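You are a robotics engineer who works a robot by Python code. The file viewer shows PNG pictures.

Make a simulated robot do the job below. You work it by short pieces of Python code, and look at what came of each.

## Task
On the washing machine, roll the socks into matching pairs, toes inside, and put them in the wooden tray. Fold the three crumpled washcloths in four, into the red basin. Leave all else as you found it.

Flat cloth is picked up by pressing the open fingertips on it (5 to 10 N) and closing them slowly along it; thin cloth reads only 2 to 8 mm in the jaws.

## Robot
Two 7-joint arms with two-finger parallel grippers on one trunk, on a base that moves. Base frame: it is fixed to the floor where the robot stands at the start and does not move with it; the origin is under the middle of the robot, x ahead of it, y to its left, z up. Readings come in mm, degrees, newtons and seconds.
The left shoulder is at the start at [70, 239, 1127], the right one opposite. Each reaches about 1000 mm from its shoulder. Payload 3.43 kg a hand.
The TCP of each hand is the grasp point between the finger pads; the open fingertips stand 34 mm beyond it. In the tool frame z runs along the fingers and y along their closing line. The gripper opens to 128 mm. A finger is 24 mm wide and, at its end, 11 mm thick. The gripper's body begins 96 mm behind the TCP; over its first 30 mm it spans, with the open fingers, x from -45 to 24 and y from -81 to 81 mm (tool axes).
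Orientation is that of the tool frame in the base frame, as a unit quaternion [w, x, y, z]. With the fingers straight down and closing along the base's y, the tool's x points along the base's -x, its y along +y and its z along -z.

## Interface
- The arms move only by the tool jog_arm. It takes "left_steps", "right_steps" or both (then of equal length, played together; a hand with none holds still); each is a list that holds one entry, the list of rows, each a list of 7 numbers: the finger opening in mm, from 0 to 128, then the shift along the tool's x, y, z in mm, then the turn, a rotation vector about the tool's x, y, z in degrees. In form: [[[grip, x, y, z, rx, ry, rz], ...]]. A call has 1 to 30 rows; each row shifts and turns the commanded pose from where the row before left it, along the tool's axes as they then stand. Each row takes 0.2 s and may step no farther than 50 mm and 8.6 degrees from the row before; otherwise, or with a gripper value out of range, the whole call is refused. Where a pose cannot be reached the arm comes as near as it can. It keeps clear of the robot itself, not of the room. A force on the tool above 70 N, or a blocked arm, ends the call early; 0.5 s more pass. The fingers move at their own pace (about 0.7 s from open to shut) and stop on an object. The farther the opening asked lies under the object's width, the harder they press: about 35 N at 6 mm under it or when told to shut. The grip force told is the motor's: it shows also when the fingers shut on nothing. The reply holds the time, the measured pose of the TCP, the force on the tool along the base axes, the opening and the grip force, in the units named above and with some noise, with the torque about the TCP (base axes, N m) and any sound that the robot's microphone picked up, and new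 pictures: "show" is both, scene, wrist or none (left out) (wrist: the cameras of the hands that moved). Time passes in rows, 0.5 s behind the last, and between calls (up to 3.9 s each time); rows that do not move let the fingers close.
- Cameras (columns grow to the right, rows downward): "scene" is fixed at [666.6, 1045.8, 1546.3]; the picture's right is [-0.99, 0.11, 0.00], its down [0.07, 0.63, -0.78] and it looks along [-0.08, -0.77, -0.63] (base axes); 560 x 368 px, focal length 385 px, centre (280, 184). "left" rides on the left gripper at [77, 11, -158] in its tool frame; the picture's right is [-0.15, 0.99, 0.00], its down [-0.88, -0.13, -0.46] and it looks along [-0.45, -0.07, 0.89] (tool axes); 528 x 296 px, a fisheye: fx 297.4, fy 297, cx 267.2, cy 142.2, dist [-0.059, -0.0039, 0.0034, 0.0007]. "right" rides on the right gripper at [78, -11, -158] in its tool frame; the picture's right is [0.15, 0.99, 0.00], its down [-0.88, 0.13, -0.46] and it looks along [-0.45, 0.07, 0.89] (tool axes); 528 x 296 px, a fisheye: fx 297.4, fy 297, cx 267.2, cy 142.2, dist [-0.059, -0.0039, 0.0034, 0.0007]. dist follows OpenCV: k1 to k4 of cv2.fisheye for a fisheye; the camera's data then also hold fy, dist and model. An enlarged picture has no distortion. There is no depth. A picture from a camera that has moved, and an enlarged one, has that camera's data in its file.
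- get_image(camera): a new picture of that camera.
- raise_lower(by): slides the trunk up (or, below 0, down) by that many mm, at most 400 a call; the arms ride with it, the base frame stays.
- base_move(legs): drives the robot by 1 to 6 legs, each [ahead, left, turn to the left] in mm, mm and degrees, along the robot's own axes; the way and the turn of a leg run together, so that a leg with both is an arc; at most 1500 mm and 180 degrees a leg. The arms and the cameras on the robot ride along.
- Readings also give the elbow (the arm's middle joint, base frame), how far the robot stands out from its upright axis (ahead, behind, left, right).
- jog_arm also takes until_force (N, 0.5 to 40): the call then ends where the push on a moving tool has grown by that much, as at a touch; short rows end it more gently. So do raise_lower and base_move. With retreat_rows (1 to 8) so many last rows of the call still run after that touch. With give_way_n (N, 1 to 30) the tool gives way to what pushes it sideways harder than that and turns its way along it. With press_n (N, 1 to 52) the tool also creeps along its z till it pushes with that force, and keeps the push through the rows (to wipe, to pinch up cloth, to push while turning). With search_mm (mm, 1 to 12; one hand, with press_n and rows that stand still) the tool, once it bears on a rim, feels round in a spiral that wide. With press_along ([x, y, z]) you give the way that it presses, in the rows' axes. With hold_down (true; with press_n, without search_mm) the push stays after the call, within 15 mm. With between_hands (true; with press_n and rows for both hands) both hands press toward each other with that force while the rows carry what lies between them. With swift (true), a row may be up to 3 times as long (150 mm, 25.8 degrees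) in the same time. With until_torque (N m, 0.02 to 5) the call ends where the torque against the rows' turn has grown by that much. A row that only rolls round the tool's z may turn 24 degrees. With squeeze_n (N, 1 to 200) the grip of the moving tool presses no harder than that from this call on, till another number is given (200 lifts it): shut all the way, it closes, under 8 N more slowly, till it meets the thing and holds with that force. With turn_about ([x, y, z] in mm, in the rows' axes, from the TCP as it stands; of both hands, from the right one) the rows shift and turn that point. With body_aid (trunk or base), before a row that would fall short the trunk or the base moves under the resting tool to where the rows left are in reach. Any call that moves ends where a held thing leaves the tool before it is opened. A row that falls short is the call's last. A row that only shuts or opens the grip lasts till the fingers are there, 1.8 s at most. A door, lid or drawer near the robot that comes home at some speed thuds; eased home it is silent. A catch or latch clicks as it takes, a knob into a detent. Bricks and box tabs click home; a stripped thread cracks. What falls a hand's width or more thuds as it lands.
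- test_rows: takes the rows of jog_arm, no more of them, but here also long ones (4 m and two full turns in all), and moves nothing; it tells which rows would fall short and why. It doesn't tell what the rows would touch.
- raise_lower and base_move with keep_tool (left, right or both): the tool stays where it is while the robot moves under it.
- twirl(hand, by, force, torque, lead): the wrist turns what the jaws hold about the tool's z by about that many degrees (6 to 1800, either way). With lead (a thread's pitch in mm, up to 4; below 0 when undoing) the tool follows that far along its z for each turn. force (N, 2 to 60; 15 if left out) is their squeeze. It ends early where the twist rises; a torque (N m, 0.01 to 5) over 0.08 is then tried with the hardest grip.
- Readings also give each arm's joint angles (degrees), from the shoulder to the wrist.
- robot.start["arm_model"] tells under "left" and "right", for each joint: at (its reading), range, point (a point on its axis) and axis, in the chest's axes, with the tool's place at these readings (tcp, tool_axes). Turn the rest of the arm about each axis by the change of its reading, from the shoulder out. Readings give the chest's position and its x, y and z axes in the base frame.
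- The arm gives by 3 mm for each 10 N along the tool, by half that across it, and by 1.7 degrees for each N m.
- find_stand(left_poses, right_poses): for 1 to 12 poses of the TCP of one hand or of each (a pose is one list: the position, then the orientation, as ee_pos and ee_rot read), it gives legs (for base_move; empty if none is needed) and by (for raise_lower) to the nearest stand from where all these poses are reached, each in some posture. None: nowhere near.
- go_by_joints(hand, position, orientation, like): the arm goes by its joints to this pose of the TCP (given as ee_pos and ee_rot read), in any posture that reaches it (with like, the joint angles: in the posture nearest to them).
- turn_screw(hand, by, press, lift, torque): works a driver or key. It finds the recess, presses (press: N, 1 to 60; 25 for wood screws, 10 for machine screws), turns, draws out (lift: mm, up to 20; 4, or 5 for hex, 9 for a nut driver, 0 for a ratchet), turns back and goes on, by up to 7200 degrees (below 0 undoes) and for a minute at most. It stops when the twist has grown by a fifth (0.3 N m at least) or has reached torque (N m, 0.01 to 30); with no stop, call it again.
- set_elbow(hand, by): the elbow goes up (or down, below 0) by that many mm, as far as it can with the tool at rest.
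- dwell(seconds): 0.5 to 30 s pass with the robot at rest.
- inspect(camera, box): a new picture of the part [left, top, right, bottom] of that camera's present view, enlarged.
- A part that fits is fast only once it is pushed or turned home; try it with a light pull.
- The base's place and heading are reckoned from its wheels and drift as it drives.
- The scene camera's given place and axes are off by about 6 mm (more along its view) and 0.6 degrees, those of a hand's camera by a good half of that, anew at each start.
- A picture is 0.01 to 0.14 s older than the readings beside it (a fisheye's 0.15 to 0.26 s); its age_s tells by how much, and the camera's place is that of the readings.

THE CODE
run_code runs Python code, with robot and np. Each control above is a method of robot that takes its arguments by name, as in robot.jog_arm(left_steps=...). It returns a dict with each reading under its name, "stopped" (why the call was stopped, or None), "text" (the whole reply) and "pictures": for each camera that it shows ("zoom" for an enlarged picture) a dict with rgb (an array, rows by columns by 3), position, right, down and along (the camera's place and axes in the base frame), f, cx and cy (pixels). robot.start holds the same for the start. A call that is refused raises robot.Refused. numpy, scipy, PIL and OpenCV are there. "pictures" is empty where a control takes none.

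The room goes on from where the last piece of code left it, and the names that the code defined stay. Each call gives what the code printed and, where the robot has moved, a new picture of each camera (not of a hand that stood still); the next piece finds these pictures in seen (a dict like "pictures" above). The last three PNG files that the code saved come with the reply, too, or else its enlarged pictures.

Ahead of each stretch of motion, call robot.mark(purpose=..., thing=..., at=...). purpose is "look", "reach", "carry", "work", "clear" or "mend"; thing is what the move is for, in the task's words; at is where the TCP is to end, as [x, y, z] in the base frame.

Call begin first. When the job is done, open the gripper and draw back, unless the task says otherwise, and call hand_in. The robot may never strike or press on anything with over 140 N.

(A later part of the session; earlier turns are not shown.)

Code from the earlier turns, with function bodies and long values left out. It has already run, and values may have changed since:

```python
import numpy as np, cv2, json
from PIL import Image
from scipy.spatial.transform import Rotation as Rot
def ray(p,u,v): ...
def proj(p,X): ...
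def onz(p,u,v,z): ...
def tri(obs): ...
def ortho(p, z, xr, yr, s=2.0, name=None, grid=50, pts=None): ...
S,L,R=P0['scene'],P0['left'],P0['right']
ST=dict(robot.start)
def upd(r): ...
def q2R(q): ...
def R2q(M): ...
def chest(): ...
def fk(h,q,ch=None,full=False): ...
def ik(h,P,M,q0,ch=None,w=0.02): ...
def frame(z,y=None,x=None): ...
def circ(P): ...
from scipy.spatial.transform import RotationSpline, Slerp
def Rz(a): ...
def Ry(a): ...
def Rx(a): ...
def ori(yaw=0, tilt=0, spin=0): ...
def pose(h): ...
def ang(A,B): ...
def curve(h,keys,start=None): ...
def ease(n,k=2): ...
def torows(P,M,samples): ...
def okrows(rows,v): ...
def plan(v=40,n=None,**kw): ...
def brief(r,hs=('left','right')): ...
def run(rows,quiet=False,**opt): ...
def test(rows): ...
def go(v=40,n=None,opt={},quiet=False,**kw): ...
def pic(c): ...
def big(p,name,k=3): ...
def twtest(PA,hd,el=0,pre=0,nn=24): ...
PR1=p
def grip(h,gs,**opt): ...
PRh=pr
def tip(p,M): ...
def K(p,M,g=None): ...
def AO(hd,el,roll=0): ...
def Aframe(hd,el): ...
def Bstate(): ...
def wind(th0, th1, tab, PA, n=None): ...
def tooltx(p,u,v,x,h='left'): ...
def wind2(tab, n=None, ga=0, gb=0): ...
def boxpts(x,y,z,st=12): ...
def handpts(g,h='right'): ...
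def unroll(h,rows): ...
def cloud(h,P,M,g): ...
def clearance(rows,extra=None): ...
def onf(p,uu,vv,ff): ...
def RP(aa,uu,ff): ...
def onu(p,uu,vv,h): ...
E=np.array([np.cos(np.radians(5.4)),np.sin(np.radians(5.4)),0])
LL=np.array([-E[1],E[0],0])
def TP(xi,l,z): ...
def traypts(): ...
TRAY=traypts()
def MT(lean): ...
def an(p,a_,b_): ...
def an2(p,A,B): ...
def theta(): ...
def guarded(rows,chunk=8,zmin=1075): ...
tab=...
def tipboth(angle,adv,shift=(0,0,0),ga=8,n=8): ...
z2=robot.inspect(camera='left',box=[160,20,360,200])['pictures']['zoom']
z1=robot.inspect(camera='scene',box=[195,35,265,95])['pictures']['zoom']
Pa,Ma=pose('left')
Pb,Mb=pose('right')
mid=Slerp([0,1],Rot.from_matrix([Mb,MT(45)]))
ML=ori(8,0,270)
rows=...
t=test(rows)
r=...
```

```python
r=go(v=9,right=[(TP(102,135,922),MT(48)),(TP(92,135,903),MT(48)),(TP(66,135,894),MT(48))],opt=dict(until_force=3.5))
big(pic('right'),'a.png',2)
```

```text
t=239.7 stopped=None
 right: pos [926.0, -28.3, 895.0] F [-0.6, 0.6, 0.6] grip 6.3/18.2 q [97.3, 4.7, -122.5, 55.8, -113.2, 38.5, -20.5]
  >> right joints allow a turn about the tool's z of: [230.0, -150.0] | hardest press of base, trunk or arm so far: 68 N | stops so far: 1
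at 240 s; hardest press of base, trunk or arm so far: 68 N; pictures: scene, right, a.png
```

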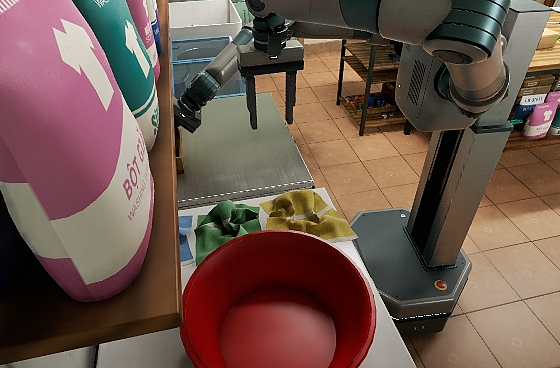

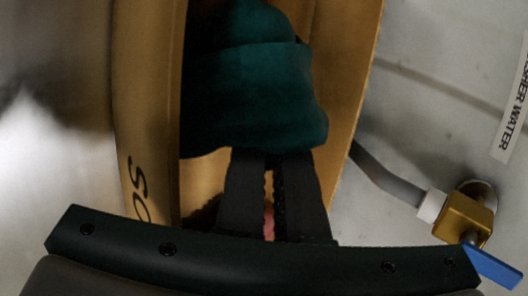

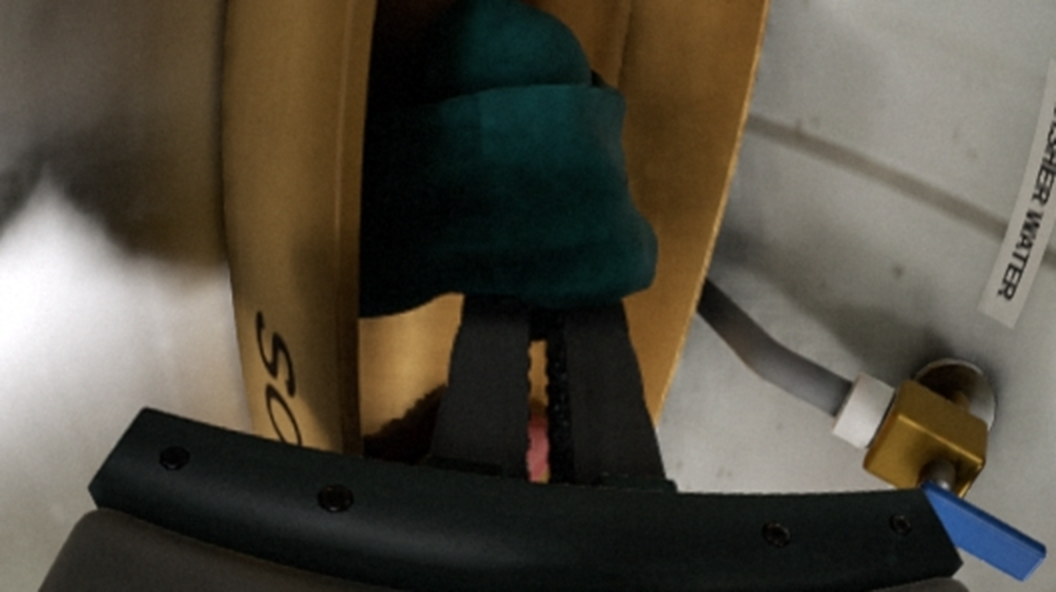

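```python
Pb,Mb=pose('right')
robot.mark(purpose='clear',thing='teal roll in the tray',at=list(TP(-20,175,1000)))
r=run({'right':[[20,0,0,0,0,0,0]]},quiet=True)
P1=Pb-42*LL+[1,0,3]
rows=plan(v=14,right=[(P1,Mb,20),(P1-50*Mb[:,2]+[0,0,6]-4*LL,Mb,22),(P1-120*Mb[:,2]+[0,0,25],MT(40),50)])
r=run(rows)
pr=pic('right');big(pr,'a.png',2)
z2=robot.inspect(camera='right',box=[150,0,340,180])['pictures']['zoom'];Image.fromarray(z2['rgb']).save('b.png')
```

```text
t=249.5 stopped=None
 right: pos [843.6, -79.3, 1003.0] F [-0.7, 0.4, 0.0] grip 51.2/0.1 q [111.9, 16.7, -119.7, 78.3, -101.4, 49.9, -24.3]
  >> right joints allow a turn about the tool's z of: [200.0, -140.0] | hardest press of base, trunk or arm so far: 68 N | stops so far: 1
at 250 s; hardest press of base, trunk or arm so far: 68 N; pictures: scene, right, a.png, b.png
```

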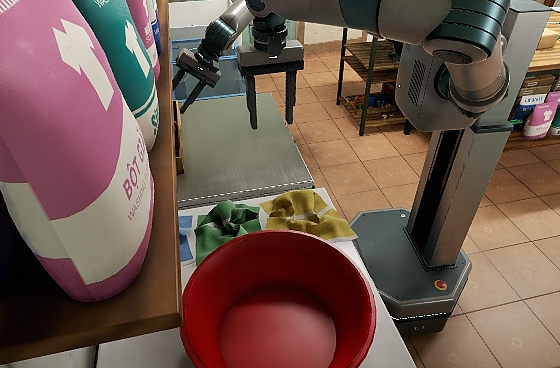

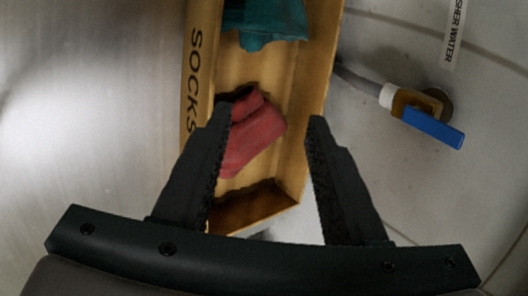

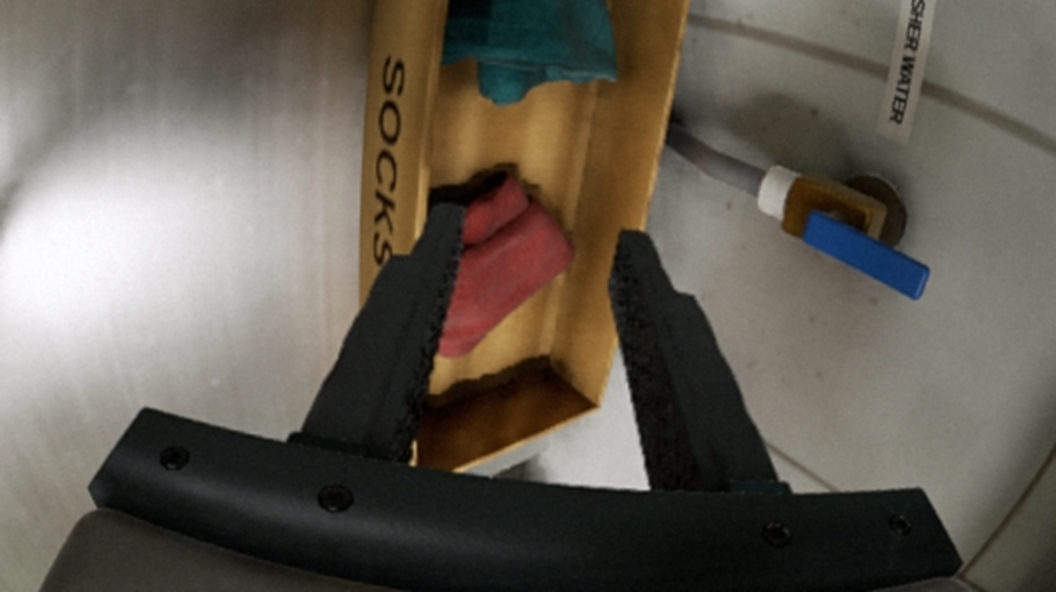

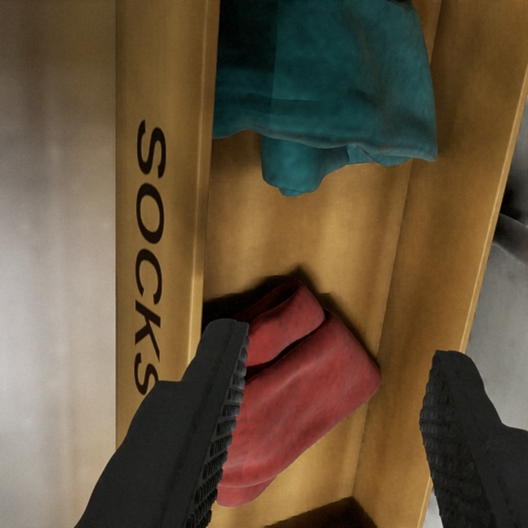

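```python
rows=plan(v=30,right=[(TP(30,40,1010),MT(30),60)]);print(clearance(rows,TRAY));t=test(rows)
if 'every row' in t['text']:
    robot.mark(purpose='look',thing='sock rolls in the tray',at=list(TP(30,40,1010)))
    r=run(rows)
    pr=pic('right');big(pr,'a.png',3)
    z2=robot.inspect(camera='right',box=[160,60,340,240])['pictures']['zoom'];Image.fromarray(z2['rgb']).save('b.png')
    ortho(pr,880,(820,1060),(-270,130),3,'c.png',grid=25)
```

```text
[(255, 44, 954), (235, 43, 954), (207, 42, 956), (180, 44, 958), (161, 46, 959), (150, 47, 960)]
every row is in reach
t=252.2 stopped=None
 right: pos [881.8, 63.3, 1010.4] F [-0.3, 0.4, 0.3] grip 59.1/0.1 q [102.8, -9.3, -110.3, 32.9, -83.2, 64.5, -51.5]
  >> right joints allow a turn about the tool's z of: [220.0, -120.0] | hardest press of base, trunk or arm so far: 68 N | stops so far: 1
at 252 s; hardest press of base, trunk or arm so far: 68 N; pictures: scene, right, a.png, b.png, c.png
```

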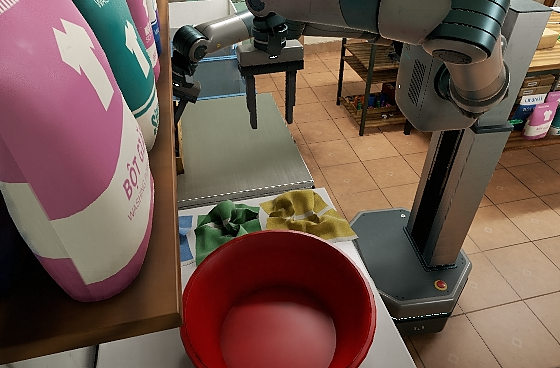

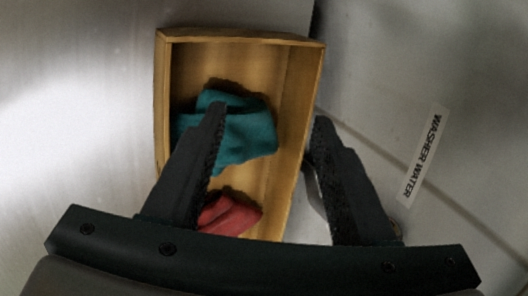

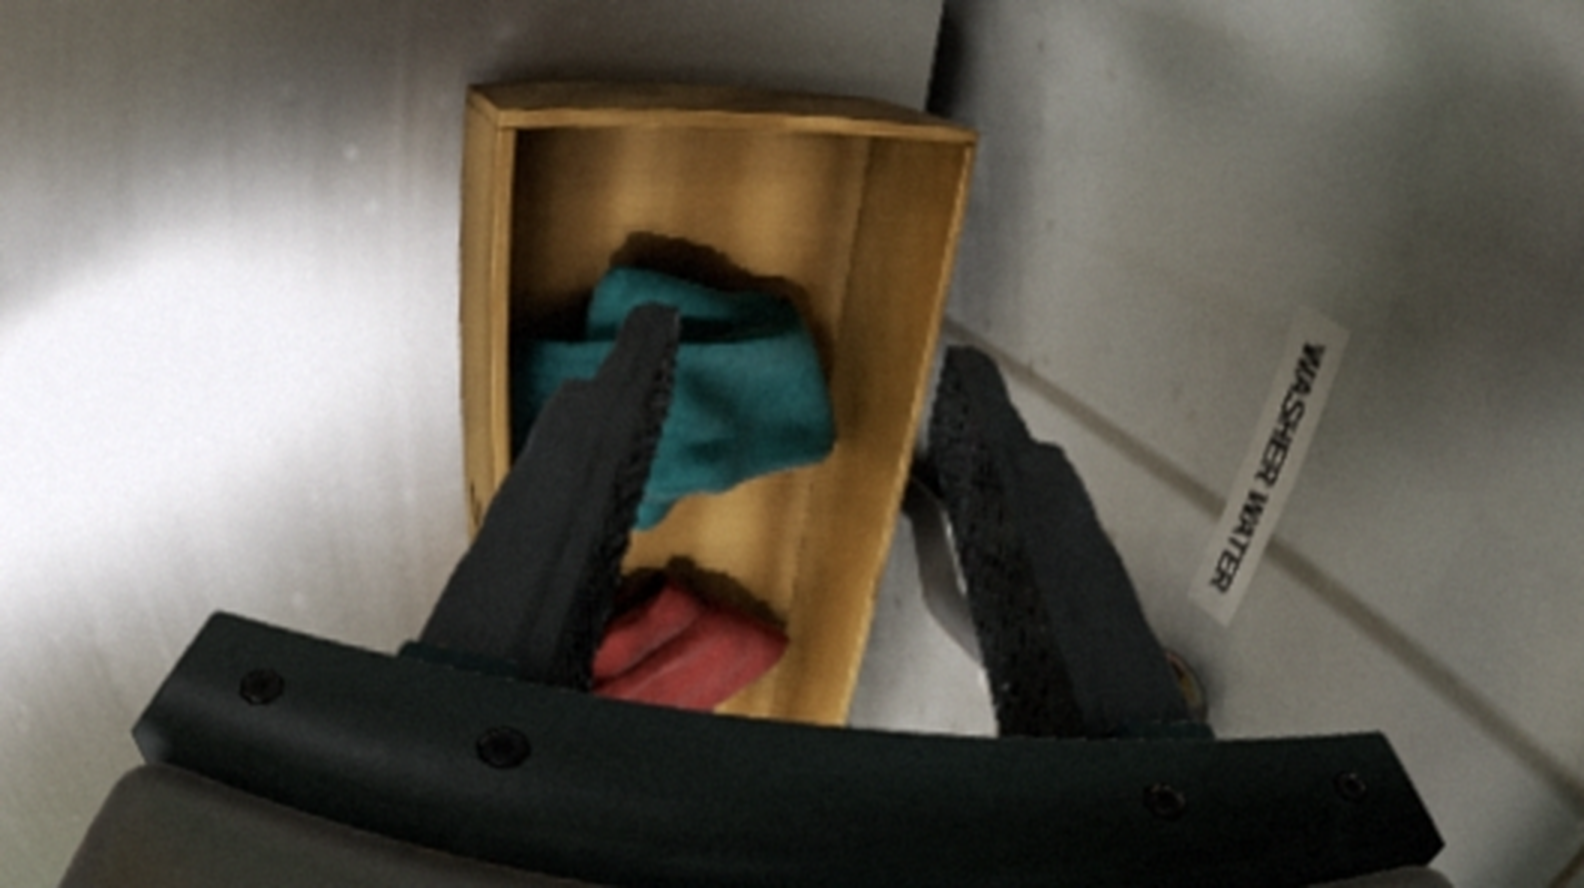

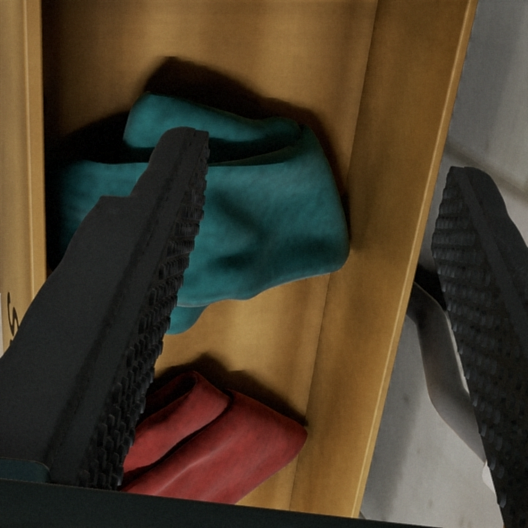

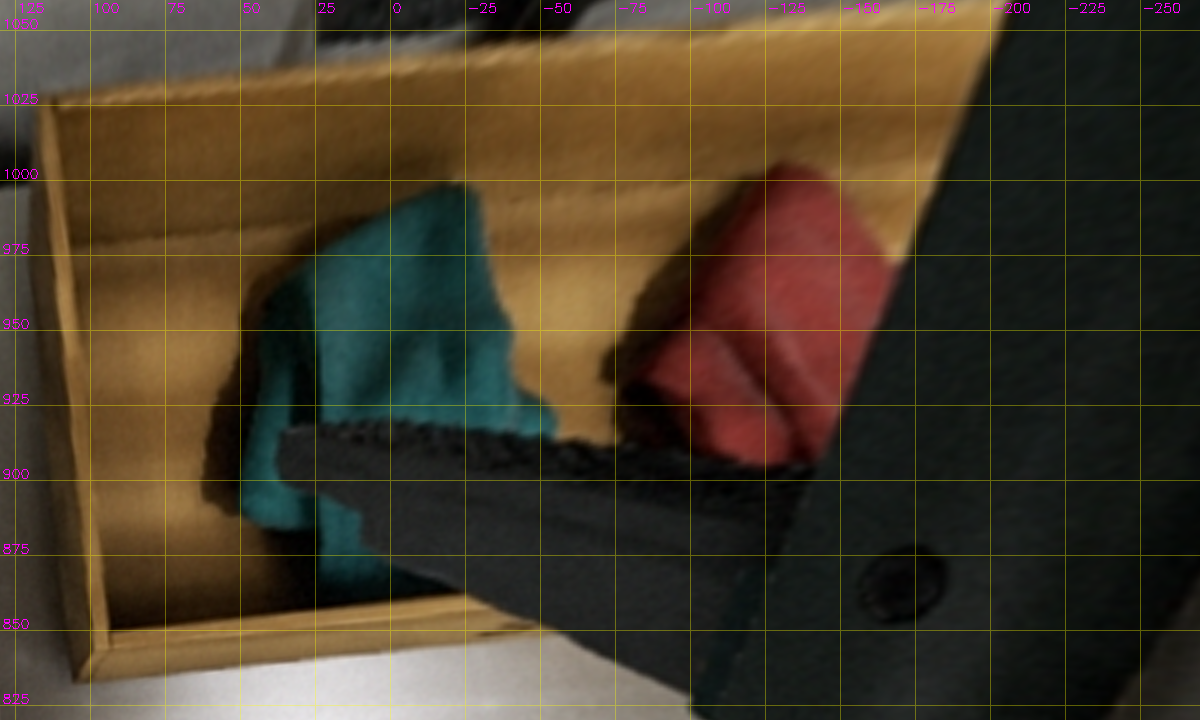

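```python
z2=robot.inspect(camera='right',box=[165,75,290,185])
z2=robot.inspect(camera='right',box=[185,175,285,245])
pl=pic('left');big(pl,'l.png',3);PLc=pl
e=tri([(pl,195/2,125/2),(S,1322/3,853/3)]);print(e)
print([onz(pl,x/2,y/2,e[0][2]-15).round() for x,y in((325,90),(365,255),(310,320))])
```

```text
(array([-51.3, 210.5, 312.7]), [4.8, 4.8])
[array([223., 243., 298.]), array([268., -78., 298.]), array([ 126., -223.,  298.])]
at 252 s; hardest press of base, trunk or arm so far: 68 N; pictures: l.png
```

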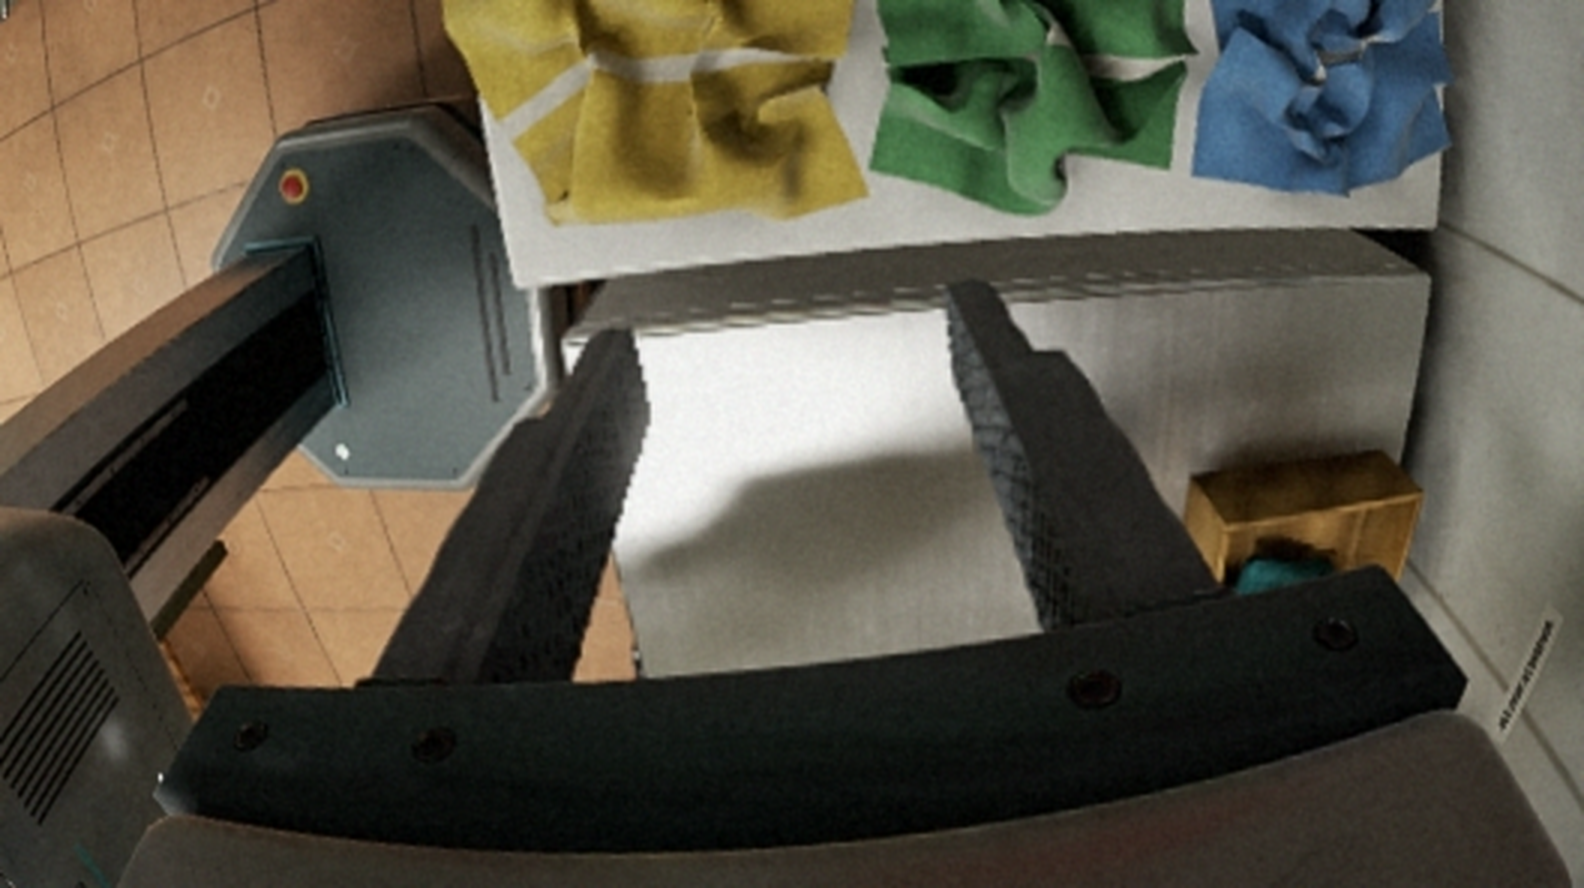

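```python
import inspect as _insp
ps=pic('scene'); pr=pic('right'); pl=pic('left')
big(ps,'s.png',2); big(pr,'r.png',2); big(pl,'l.png',2)
print(pose('left'),pose('right'))
```

```text
(array([ 588.6,  290. , 1139.3]), array([[-0.14393108,  0.98958425,  0.00261795],
       [ 0.98958425,  0.14392308,  0.00302625],
       [ 0.00261795,  0.00302625, -0.99999199]])) (array([ 881.8,   63.3, 1010.4]), array([[-0.0940769 ,  0.8609315 ,  0.49994649],
       [ 0.99552224,  0.08600153,  0.03923263],
       [-0.00921956,  0.50139874, -0.86516721]]))
at 252 s; hardest press of base, trunk or arm so far: 68 N; pictures: s.png, r.png, l.png
```

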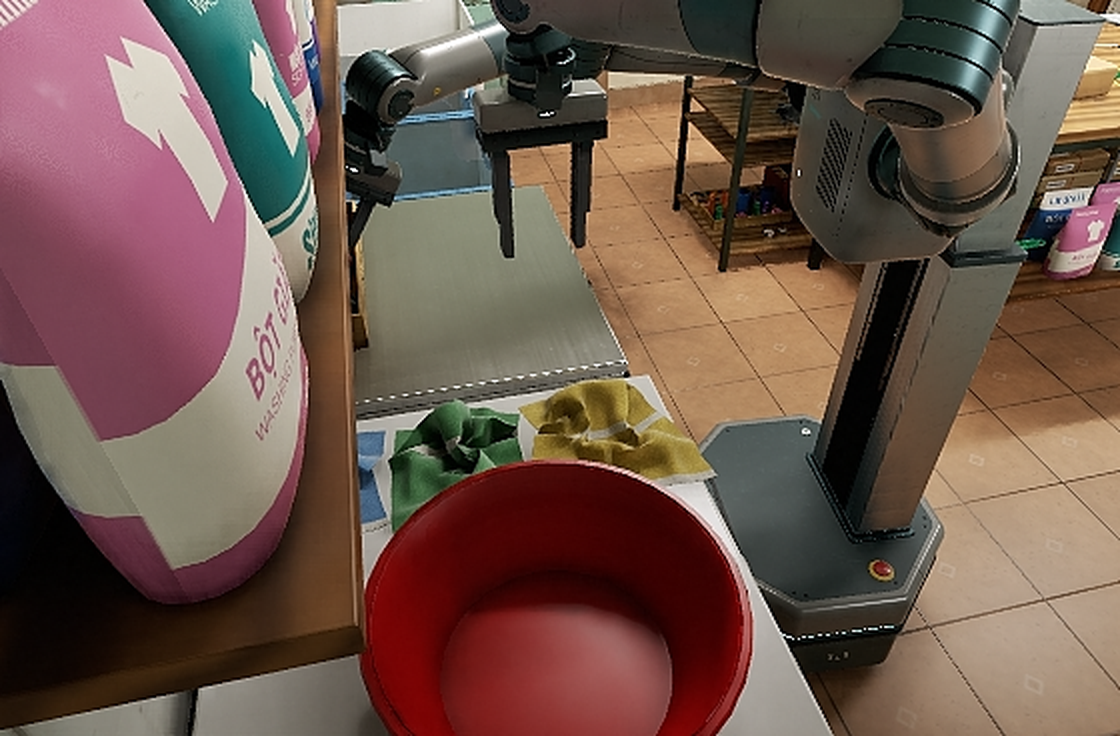

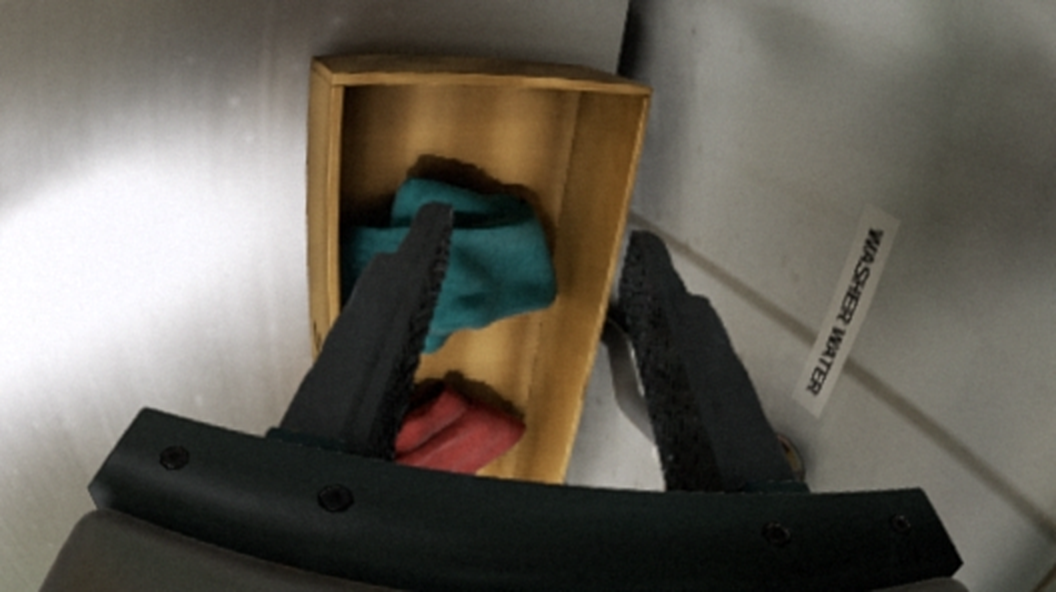

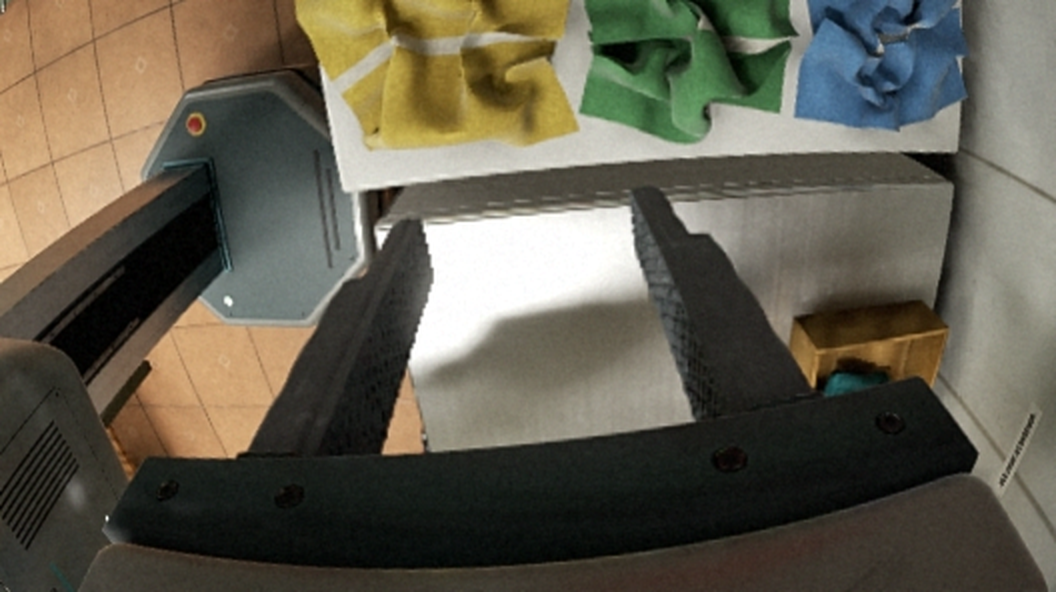

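```python
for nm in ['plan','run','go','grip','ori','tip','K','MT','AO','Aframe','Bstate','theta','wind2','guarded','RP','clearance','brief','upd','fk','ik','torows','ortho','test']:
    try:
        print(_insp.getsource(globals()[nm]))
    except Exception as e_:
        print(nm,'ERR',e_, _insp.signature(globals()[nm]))
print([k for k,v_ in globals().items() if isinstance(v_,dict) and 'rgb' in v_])
import json
am=robot.start['arm_model']
print(am['left'])
big(S,'S.png',2)
```

```text
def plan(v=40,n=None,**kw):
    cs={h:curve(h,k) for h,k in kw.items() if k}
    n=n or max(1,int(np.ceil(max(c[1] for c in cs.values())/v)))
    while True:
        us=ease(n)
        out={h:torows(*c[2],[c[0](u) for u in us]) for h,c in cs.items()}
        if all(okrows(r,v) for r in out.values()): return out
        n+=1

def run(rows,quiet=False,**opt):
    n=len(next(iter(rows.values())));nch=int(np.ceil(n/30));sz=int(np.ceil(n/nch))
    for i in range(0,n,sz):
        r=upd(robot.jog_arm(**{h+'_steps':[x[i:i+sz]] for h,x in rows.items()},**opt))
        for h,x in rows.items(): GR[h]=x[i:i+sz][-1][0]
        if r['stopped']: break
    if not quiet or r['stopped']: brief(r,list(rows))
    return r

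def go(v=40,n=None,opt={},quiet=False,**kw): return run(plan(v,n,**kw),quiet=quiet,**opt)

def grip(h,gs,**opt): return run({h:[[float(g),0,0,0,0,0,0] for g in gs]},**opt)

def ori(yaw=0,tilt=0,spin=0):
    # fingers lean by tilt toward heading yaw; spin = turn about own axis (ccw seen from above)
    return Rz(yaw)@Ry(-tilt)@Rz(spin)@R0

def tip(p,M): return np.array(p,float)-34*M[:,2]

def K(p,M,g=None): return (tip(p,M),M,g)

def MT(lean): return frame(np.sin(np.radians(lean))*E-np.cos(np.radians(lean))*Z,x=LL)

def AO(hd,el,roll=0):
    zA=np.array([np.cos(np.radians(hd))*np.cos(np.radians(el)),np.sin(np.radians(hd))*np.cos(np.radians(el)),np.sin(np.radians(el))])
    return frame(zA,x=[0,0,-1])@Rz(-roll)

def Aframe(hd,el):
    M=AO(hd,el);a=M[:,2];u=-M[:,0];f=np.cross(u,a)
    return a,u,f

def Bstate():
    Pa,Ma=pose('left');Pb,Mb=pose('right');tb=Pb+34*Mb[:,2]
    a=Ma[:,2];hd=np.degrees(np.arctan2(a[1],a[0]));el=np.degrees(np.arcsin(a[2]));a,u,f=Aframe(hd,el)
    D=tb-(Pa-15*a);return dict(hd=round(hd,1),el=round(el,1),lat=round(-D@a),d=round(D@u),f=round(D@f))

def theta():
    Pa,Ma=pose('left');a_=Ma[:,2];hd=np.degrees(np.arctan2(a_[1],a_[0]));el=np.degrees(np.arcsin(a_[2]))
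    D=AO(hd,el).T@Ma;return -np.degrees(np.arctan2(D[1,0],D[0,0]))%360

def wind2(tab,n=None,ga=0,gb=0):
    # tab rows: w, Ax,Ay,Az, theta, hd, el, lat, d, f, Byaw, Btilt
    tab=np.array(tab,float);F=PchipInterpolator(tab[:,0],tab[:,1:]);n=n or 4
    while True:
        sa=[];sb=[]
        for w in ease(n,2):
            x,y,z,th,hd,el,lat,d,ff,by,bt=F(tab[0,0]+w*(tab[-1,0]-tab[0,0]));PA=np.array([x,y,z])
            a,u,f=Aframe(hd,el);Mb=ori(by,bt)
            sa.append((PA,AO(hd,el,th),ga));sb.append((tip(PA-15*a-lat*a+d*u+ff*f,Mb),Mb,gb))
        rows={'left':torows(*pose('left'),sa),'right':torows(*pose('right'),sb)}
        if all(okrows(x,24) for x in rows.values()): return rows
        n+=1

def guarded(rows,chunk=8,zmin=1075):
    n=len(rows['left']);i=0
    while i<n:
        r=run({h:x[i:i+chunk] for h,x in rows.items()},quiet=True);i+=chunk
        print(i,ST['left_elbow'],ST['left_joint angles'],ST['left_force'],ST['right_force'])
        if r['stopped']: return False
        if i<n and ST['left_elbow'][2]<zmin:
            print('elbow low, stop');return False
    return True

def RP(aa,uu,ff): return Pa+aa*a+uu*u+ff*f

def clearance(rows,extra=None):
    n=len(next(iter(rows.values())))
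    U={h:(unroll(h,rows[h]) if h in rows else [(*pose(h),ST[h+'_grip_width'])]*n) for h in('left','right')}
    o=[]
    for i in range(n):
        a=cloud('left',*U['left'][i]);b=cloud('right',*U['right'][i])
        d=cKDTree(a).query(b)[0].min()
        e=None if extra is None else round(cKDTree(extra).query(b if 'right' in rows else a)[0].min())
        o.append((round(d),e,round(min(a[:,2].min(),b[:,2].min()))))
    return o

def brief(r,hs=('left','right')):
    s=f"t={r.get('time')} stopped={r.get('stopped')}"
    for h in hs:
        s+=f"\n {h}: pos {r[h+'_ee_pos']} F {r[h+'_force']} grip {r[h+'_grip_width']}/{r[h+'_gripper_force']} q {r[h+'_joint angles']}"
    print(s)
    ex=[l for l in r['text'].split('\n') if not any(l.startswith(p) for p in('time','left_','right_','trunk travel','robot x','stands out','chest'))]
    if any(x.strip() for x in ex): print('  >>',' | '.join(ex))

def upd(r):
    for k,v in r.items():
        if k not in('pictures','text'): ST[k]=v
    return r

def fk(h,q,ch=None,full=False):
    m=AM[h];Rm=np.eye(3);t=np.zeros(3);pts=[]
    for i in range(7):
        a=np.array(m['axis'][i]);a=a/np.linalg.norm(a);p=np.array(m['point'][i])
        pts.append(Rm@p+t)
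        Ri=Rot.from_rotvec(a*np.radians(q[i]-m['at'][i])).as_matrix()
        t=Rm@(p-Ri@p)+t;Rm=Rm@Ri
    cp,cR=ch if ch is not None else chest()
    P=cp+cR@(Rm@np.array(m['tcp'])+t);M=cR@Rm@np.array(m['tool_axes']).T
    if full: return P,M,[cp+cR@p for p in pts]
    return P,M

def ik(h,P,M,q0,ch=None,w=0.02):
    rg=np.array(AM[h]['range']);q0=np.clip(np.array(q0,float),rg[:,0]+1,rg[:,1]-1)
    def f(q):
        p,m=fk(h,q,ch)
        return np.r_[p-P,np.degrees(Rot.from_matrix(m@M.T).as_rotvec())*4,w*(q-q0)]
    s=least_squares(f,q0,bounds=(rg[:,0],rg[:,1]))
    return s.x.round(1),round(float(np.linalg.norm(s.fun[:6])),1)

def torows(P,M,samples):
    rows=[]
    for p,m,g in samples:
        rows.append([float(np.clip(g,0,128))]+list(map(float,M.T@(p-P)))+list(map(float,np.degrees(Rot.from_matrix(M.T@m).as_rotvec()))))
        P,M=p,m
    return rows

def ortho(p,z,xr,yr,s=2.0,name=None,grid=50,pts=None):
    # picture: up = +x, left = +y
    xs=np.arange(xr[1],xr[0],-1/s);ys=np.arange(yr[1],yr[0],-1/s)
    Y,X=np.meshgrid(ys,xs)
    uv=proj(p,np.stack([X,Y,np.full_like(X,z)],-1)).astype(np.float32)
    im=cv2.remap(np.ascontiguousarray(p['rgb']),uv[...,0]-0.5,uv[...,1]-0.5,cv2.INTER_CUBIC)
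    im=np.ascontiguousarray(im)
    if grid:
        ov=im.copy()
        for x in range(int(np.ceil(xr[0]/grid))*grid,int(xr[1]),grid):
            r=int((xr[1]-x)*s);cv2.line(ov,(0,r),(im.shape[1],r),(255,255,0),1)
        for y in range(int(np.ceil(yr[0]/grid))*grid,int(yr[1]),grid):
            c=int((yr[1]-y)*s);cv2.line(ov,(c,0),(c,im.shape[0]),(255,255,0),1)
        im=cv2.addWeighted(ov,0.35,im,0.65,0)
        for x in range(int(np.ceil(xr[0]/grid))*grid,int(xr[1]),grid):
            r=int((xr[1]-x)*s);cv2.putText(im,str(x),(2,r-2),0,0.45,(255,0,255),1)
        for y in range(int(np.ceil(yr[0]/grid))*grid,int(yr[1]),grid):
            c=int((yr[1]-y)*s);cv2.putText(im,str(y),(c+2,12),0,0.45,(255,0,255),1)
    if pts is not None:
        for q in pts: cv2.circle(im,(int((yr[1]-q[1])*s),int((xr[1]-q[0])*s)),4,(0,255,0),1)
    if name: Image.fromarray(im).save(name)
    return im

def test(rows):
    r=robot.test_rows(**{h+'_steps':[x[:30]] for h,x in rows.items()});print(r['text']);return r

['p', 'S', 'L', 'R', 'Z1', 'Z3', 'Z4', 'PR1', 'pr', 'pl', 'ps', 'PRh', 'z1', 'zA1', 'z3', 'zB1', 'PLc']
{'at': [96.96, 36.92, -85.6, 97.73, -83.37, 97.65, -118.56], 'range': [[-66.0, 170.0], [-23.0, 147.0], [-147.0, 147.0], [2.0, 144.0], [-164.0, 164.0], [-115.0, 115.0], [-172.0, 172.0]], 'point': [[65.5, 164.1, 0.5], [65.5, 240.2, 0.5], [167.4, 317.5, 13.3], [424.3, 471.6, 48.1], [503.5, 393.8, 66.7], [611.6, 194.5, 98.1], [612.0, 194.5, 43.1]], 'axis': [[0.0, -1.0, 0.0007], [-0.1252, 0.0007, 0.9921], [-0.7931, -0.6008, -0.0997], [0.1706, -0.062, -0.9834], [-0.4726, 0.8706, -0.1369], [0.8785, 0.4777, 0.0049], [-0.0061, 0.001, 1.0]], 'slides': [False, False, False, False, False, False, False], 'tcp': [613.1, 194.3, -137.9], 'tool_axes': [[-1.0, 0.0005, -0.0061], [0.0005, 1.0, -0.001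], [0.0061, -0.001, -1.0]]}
at 252 s; hardest press of base, trunk or arm so far: 68 N; pictures: S.png
```

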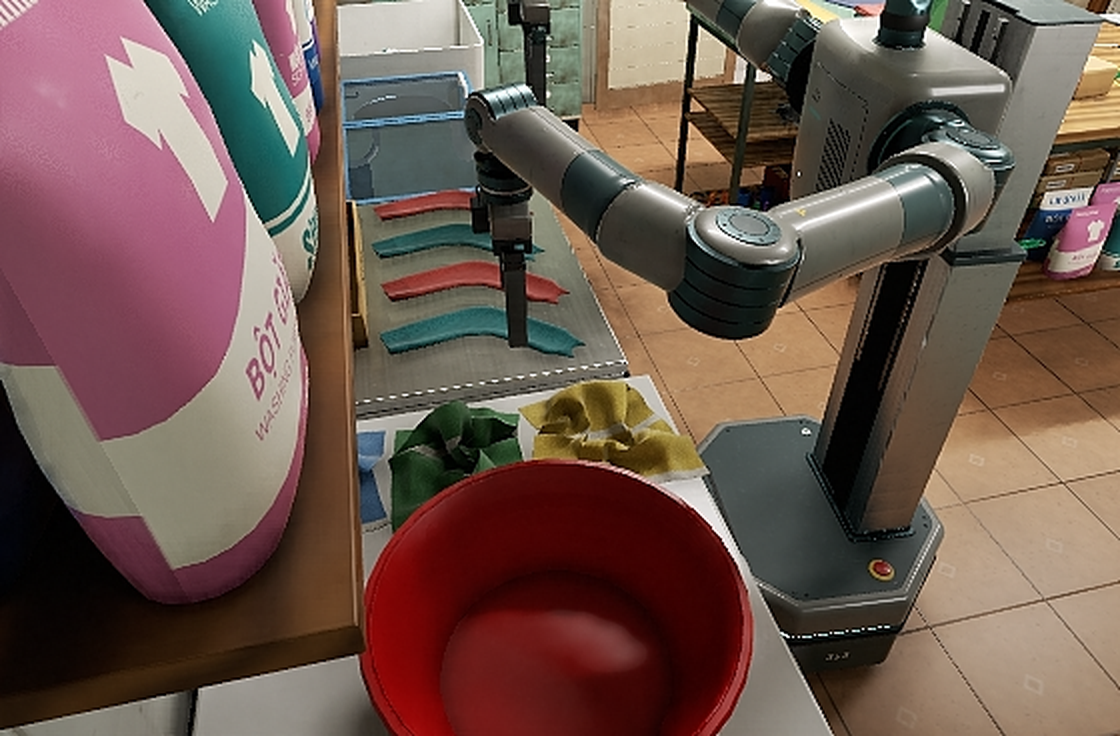

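```python
ortho(PR1,852,(450,900),(-400,230),1.6,'o1.png')
ortho(PRh,852,(450,900),(-400,230),1.6,'o2.png')
ortho(pr,880,(800,1030),(-280,140),2.5,'o3.png')
```

```text
at 252 s; hardest press of base, trunk or arm so far: 68 N; pictures: o1.png, o2.png, o3.png
```

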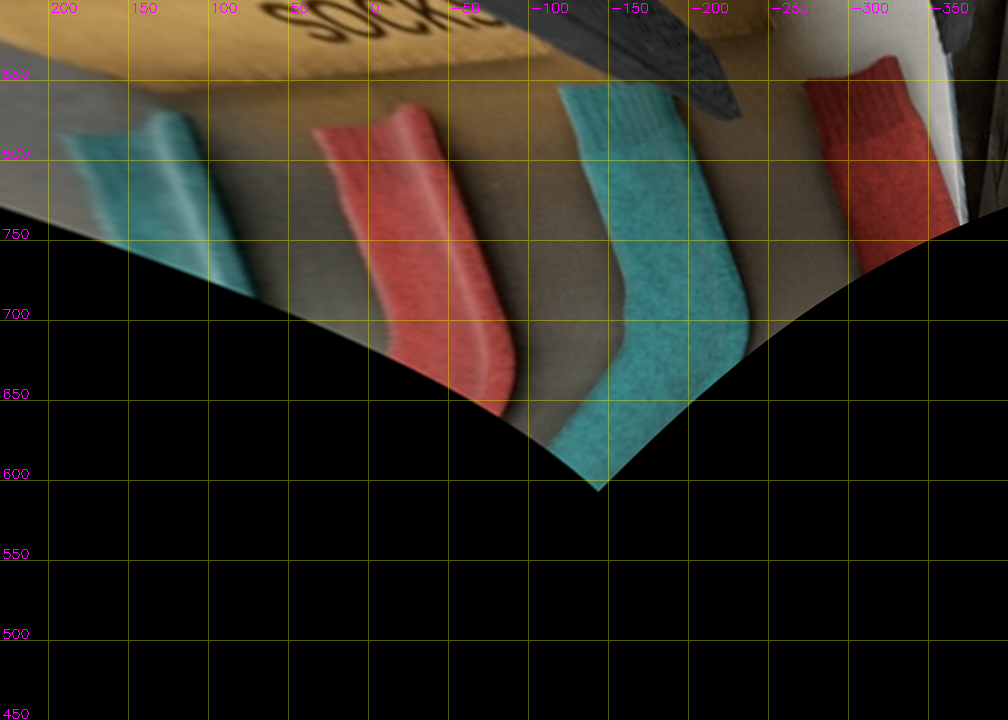

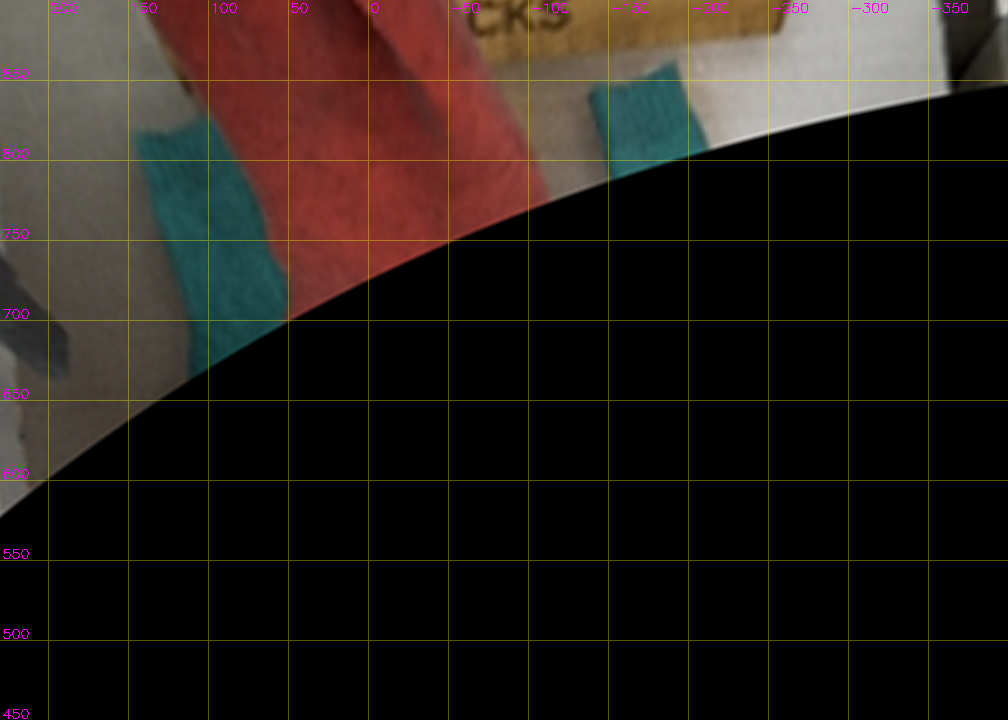

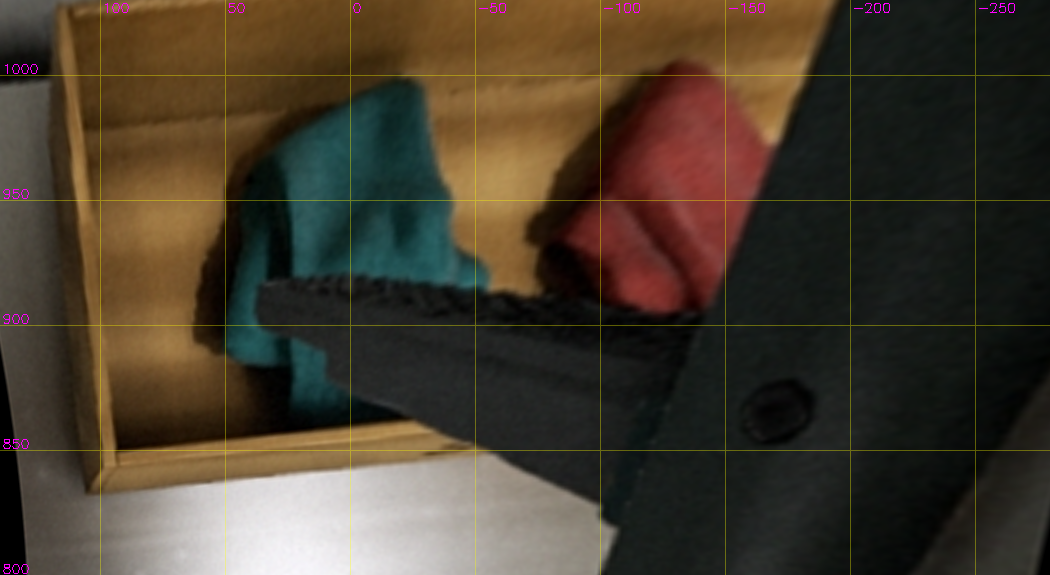

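```python
import linecache,os,glob
ks=[k for k in linecache.cache.keys() if not k.startswith('/')]
print(ks[:100])
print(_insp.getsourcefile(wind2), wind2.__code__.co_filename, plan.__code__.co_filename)
print(sorted(glob.glob('*.png'),key=os.path.getmtime)[-60:])
try: print(np.array(tab))
except Exception as e_: print(e_)
```

```text
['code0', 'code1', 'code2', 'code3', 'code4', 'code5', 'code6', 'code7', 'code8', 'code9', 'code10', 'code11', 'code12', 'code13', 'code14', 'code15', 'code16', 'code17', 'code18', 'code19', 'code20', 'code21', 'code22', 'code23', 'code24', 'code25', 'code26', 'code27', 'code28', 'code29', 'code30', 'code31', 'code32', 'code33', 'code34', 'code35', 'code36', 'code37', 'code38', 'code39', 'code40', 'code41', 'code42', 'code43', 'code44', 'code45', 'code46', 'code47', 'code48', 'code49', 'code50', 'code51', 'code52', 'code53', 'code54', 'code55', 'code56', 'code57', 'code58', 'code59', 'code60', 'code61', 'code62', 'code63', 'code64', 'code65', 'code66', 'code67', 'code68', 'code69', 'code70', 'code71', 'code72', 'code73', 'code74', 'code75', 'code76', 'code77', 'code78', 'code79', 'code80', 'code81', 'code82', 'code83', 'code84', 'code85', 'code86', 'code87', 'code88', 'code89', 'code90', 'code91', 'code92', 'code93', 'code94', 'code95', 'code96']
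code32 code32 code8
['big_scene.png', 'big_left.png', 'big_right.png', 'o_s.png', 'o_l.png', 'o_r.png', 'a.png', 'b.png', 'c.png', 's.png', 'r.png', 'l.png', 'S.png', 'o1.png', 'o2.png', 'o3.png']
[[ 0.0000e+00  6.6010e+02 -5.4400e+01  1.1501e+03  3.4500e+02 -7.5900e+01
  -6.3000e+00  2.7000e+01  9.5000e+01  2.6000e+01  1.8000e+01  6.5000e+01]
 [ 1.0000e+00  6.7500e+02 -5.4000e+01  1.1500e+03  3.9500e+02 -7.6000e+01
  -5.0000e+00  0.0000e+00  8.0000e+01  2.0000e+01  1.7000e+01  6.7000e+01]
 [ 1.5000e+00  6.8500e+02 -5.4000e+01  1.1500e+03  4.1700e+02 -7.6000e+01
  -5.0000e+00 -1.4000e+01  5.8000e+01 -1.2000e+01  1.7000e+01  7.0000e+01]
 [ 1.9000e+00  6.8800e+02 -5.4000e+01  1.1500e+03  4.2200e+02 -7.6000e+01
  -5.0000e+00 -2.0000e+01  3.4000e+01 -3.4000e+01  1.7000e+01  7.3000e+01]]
at 252 s; hardest press of base, trunk or arm so far: 68 N; pictures: none, as the robot has not moved
```

```python
print(ST.keys())
print(chest(), ST.get('trunk travel'))
for lean,xi in ((10,27),(15,30),(20,35),(24,38)):
    M=ori(5.4,lean,0);G=tip(TP(xi,102,860),M)
    print(lean,G.round(),ik('right',G,M,ST['right_joint angles']))
    rows=plan(v=30,right=[(G-70*M[:,2]+[0,0,10],M,118),(G,M,118)]);test(rows)
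for hd,el in ((-70,-28),(-70,-10)):
  for q0 in ([139,40,-126,95,-55,87,140],[120,50,-110,90,60,10,150],[120,50,-110,90,150,10,150],[120,50,-110,90,-60,10,150]):
    M=AO(hd,el,0);P=np.array([596,-65,1115.])
    q,e=ik('left',P,M,q0);print(hd,el,q,e,fk('left',q,full=True)[2][3].round())
```

```text
dict_keys(['stopped', 'text', 'time', 'left_ee_pos', 'left_ee_rot', 'left_force', 'left_wrist_torque', 'left_grip_width', 'left_gripper_force', 'left_joint angles', 'left_elbow', 'right_ee_pos', 'right_ee_rot', 'right_force', 'right_wrist_torque', 'right_grip_width', 'right_gripper_force', 'right_joint angles', 'right_elbow', 'trunk travel left (down, up)', 'robot x, y, heading', 'stands out', 'chest position', 'chest axes', 'pictures', 'arm_model', "right joints allow a turn about the tool's z of", 'stopped in row 6 (right hand)', 'left_mean force', 'right_mean force', "left joints allow a turn about the tool's z of", 'stopped in row 3 (right hand)', 'the left forearm leant on something, up to 26 N', 'the left forearm leant on something, up to 118 N', 'hardest press of base, trunk or arm so far', 'stops so far', 'stopped in row 4 (left hand)', 'the left forearm leant on something, up to 58 N'])
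(array([   5.3,    1.8, 1129. ]), array([[ 1.    ,  0.    ,  0.0047],
       [ 0.    ,  1.    ,  0.0016],
       [-0.0047, -0.0016,  1.    ]])) None
10 [879.   0. 893.] (array([  90.5,  -12.7, -103.3,    9.9,  -80. ,   74.4, -162.6]), 23.9)
right hand would fall short: row 11, 12, 13, 14, 15, 16, 17 (row 11: the arm is stretched; short by 3.0 mm and 3.0 degrees; no clear posture reaches the last pose from here; it does with the base 100.0 mm ahead and 0.0 to the left; it does with the tool turned by [23.0, -19.0, 4.0] degrees about the base axes; with body_aid the robot looks for a place from which the rows are in reach)
15 [879.   0. 893.] (array([  90.4,  -13. , -104.7,   10. ,  -80. ,   71.7, -162. ]), 10.2)
right hand would fall short: row 16, 17, 18 (row 16: the arm is stretched; short by 10.0 mm and 0.0 degrees; no clear posture reaches the last pose from here; it does with the base 100.0 mm ahead and 0.0 to the left; it does with the tool turned by [22.0, -19.0, 5.0] degrees about the base axes; with body_aid the robot looks for a place from which the rows are in reach)
20 [881.   1. 892.] (array([  91.5,   -9.2, -107.1,   19.7,  -81.3,   67.1, -155.4]), 0.1)
every row is in reach
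24 [882.   1. 891.] (array([  93.5,   -3.7, -110. ,   34. ,  -84.5,   61.4, -145.3]), 0.0)
every row is in reach
-70 -28 [ 129.3   26.2 -126.9  114.1  -39.6    1.3  157.3] 0.0 [ 390.  408. 1364.]
-70 -28 [ 130.1   25.7 -128.1  114.1   14.     1.1  104.3] 0.0 [ 388.  405. 1369.]
-70 -28 [ 37.8 -23.  -34.3 131.9 164.  108.5 165.3] 183.4 [329.  57. 840.]
-70 -28 [ 129.1   26.3 -126.7  114.1  -47.1    1.5  164.8] 0.0 [ 390.  409. 1363.]
-70 -10 [ 113.6   34.1 -116.5  118.3  -40.1  -12.2  144. ] 0.0 [ 417.  458. 1263.]
-70 -10 [ 105.6   36.6 -105.7  118.3    1.4   -9.1   98.4] 0.0 [ 422.  472. 1217.]
-70 -10 [ 29.  -23.  -36.1 134.7 164.   89.3 172. ] 185.6 [281.  56. 804.]
-70 -10 [ 115.5   33.2 -119.1  118.3  -46.3  -13.7  151.1] 0.0 [ 415.  453. 1275.]
at 252 s; hardest press of base, trunk or arm so far: 68 N; pictures: scene
```

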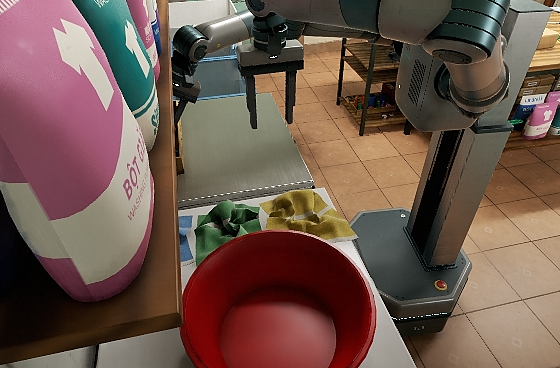

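```python
M=ori(5.4,20,0);G=tip(TP(35,100,860),M)
H=G-72*M[:,2]+8*E
rows=plan(v=36,right=[(H,M,118)]);print(clearance(rows,TRAY));t=test(rows)
if 'every row' in t['text']:
    robot.mark(purpose='mend',thing='teal socks, too loosely rolled: take them by the cuffs',at=list(H))
    r=run(rows)
    pr=pic('right');big(pr,'a.png',2);ortho(pr,872,(820,1040),(-130,130),4,'b.png',grid=25)
    print(pr['position'])
```

```text
[(153, 45, 958), (161, 40, 954), (169, 34, 948), (172, 29, 943), (173, 25, 938), (176, 21, 934), (179, 18, 931), (184, 15, 929), (190, 13, 927), (198, 12, 925), (206, 11, 924), (212, 11, 924), (215, 12, 924)]
every row is in reach
t=255.3 stopped=None
 right: pos [863.1, 1.4, 958.7] F [-0.5, 0.0, 0.0] grip 116.2/0.1 q [99.2, -2.2, -106.1, 37.4, -82.5, 70.5, -145.1]
  >> right joints allow a turn about the tool's z of: [320.0, -20.0] | hardest press of base, trunk or arm so far: 68 N | stops so far: 1
[ 737.7  -21.8 1081.8]
at 255 s; hardest press of base, trunk or arm so far: 68 N; pictures: scene, right, a.png, b.png
```

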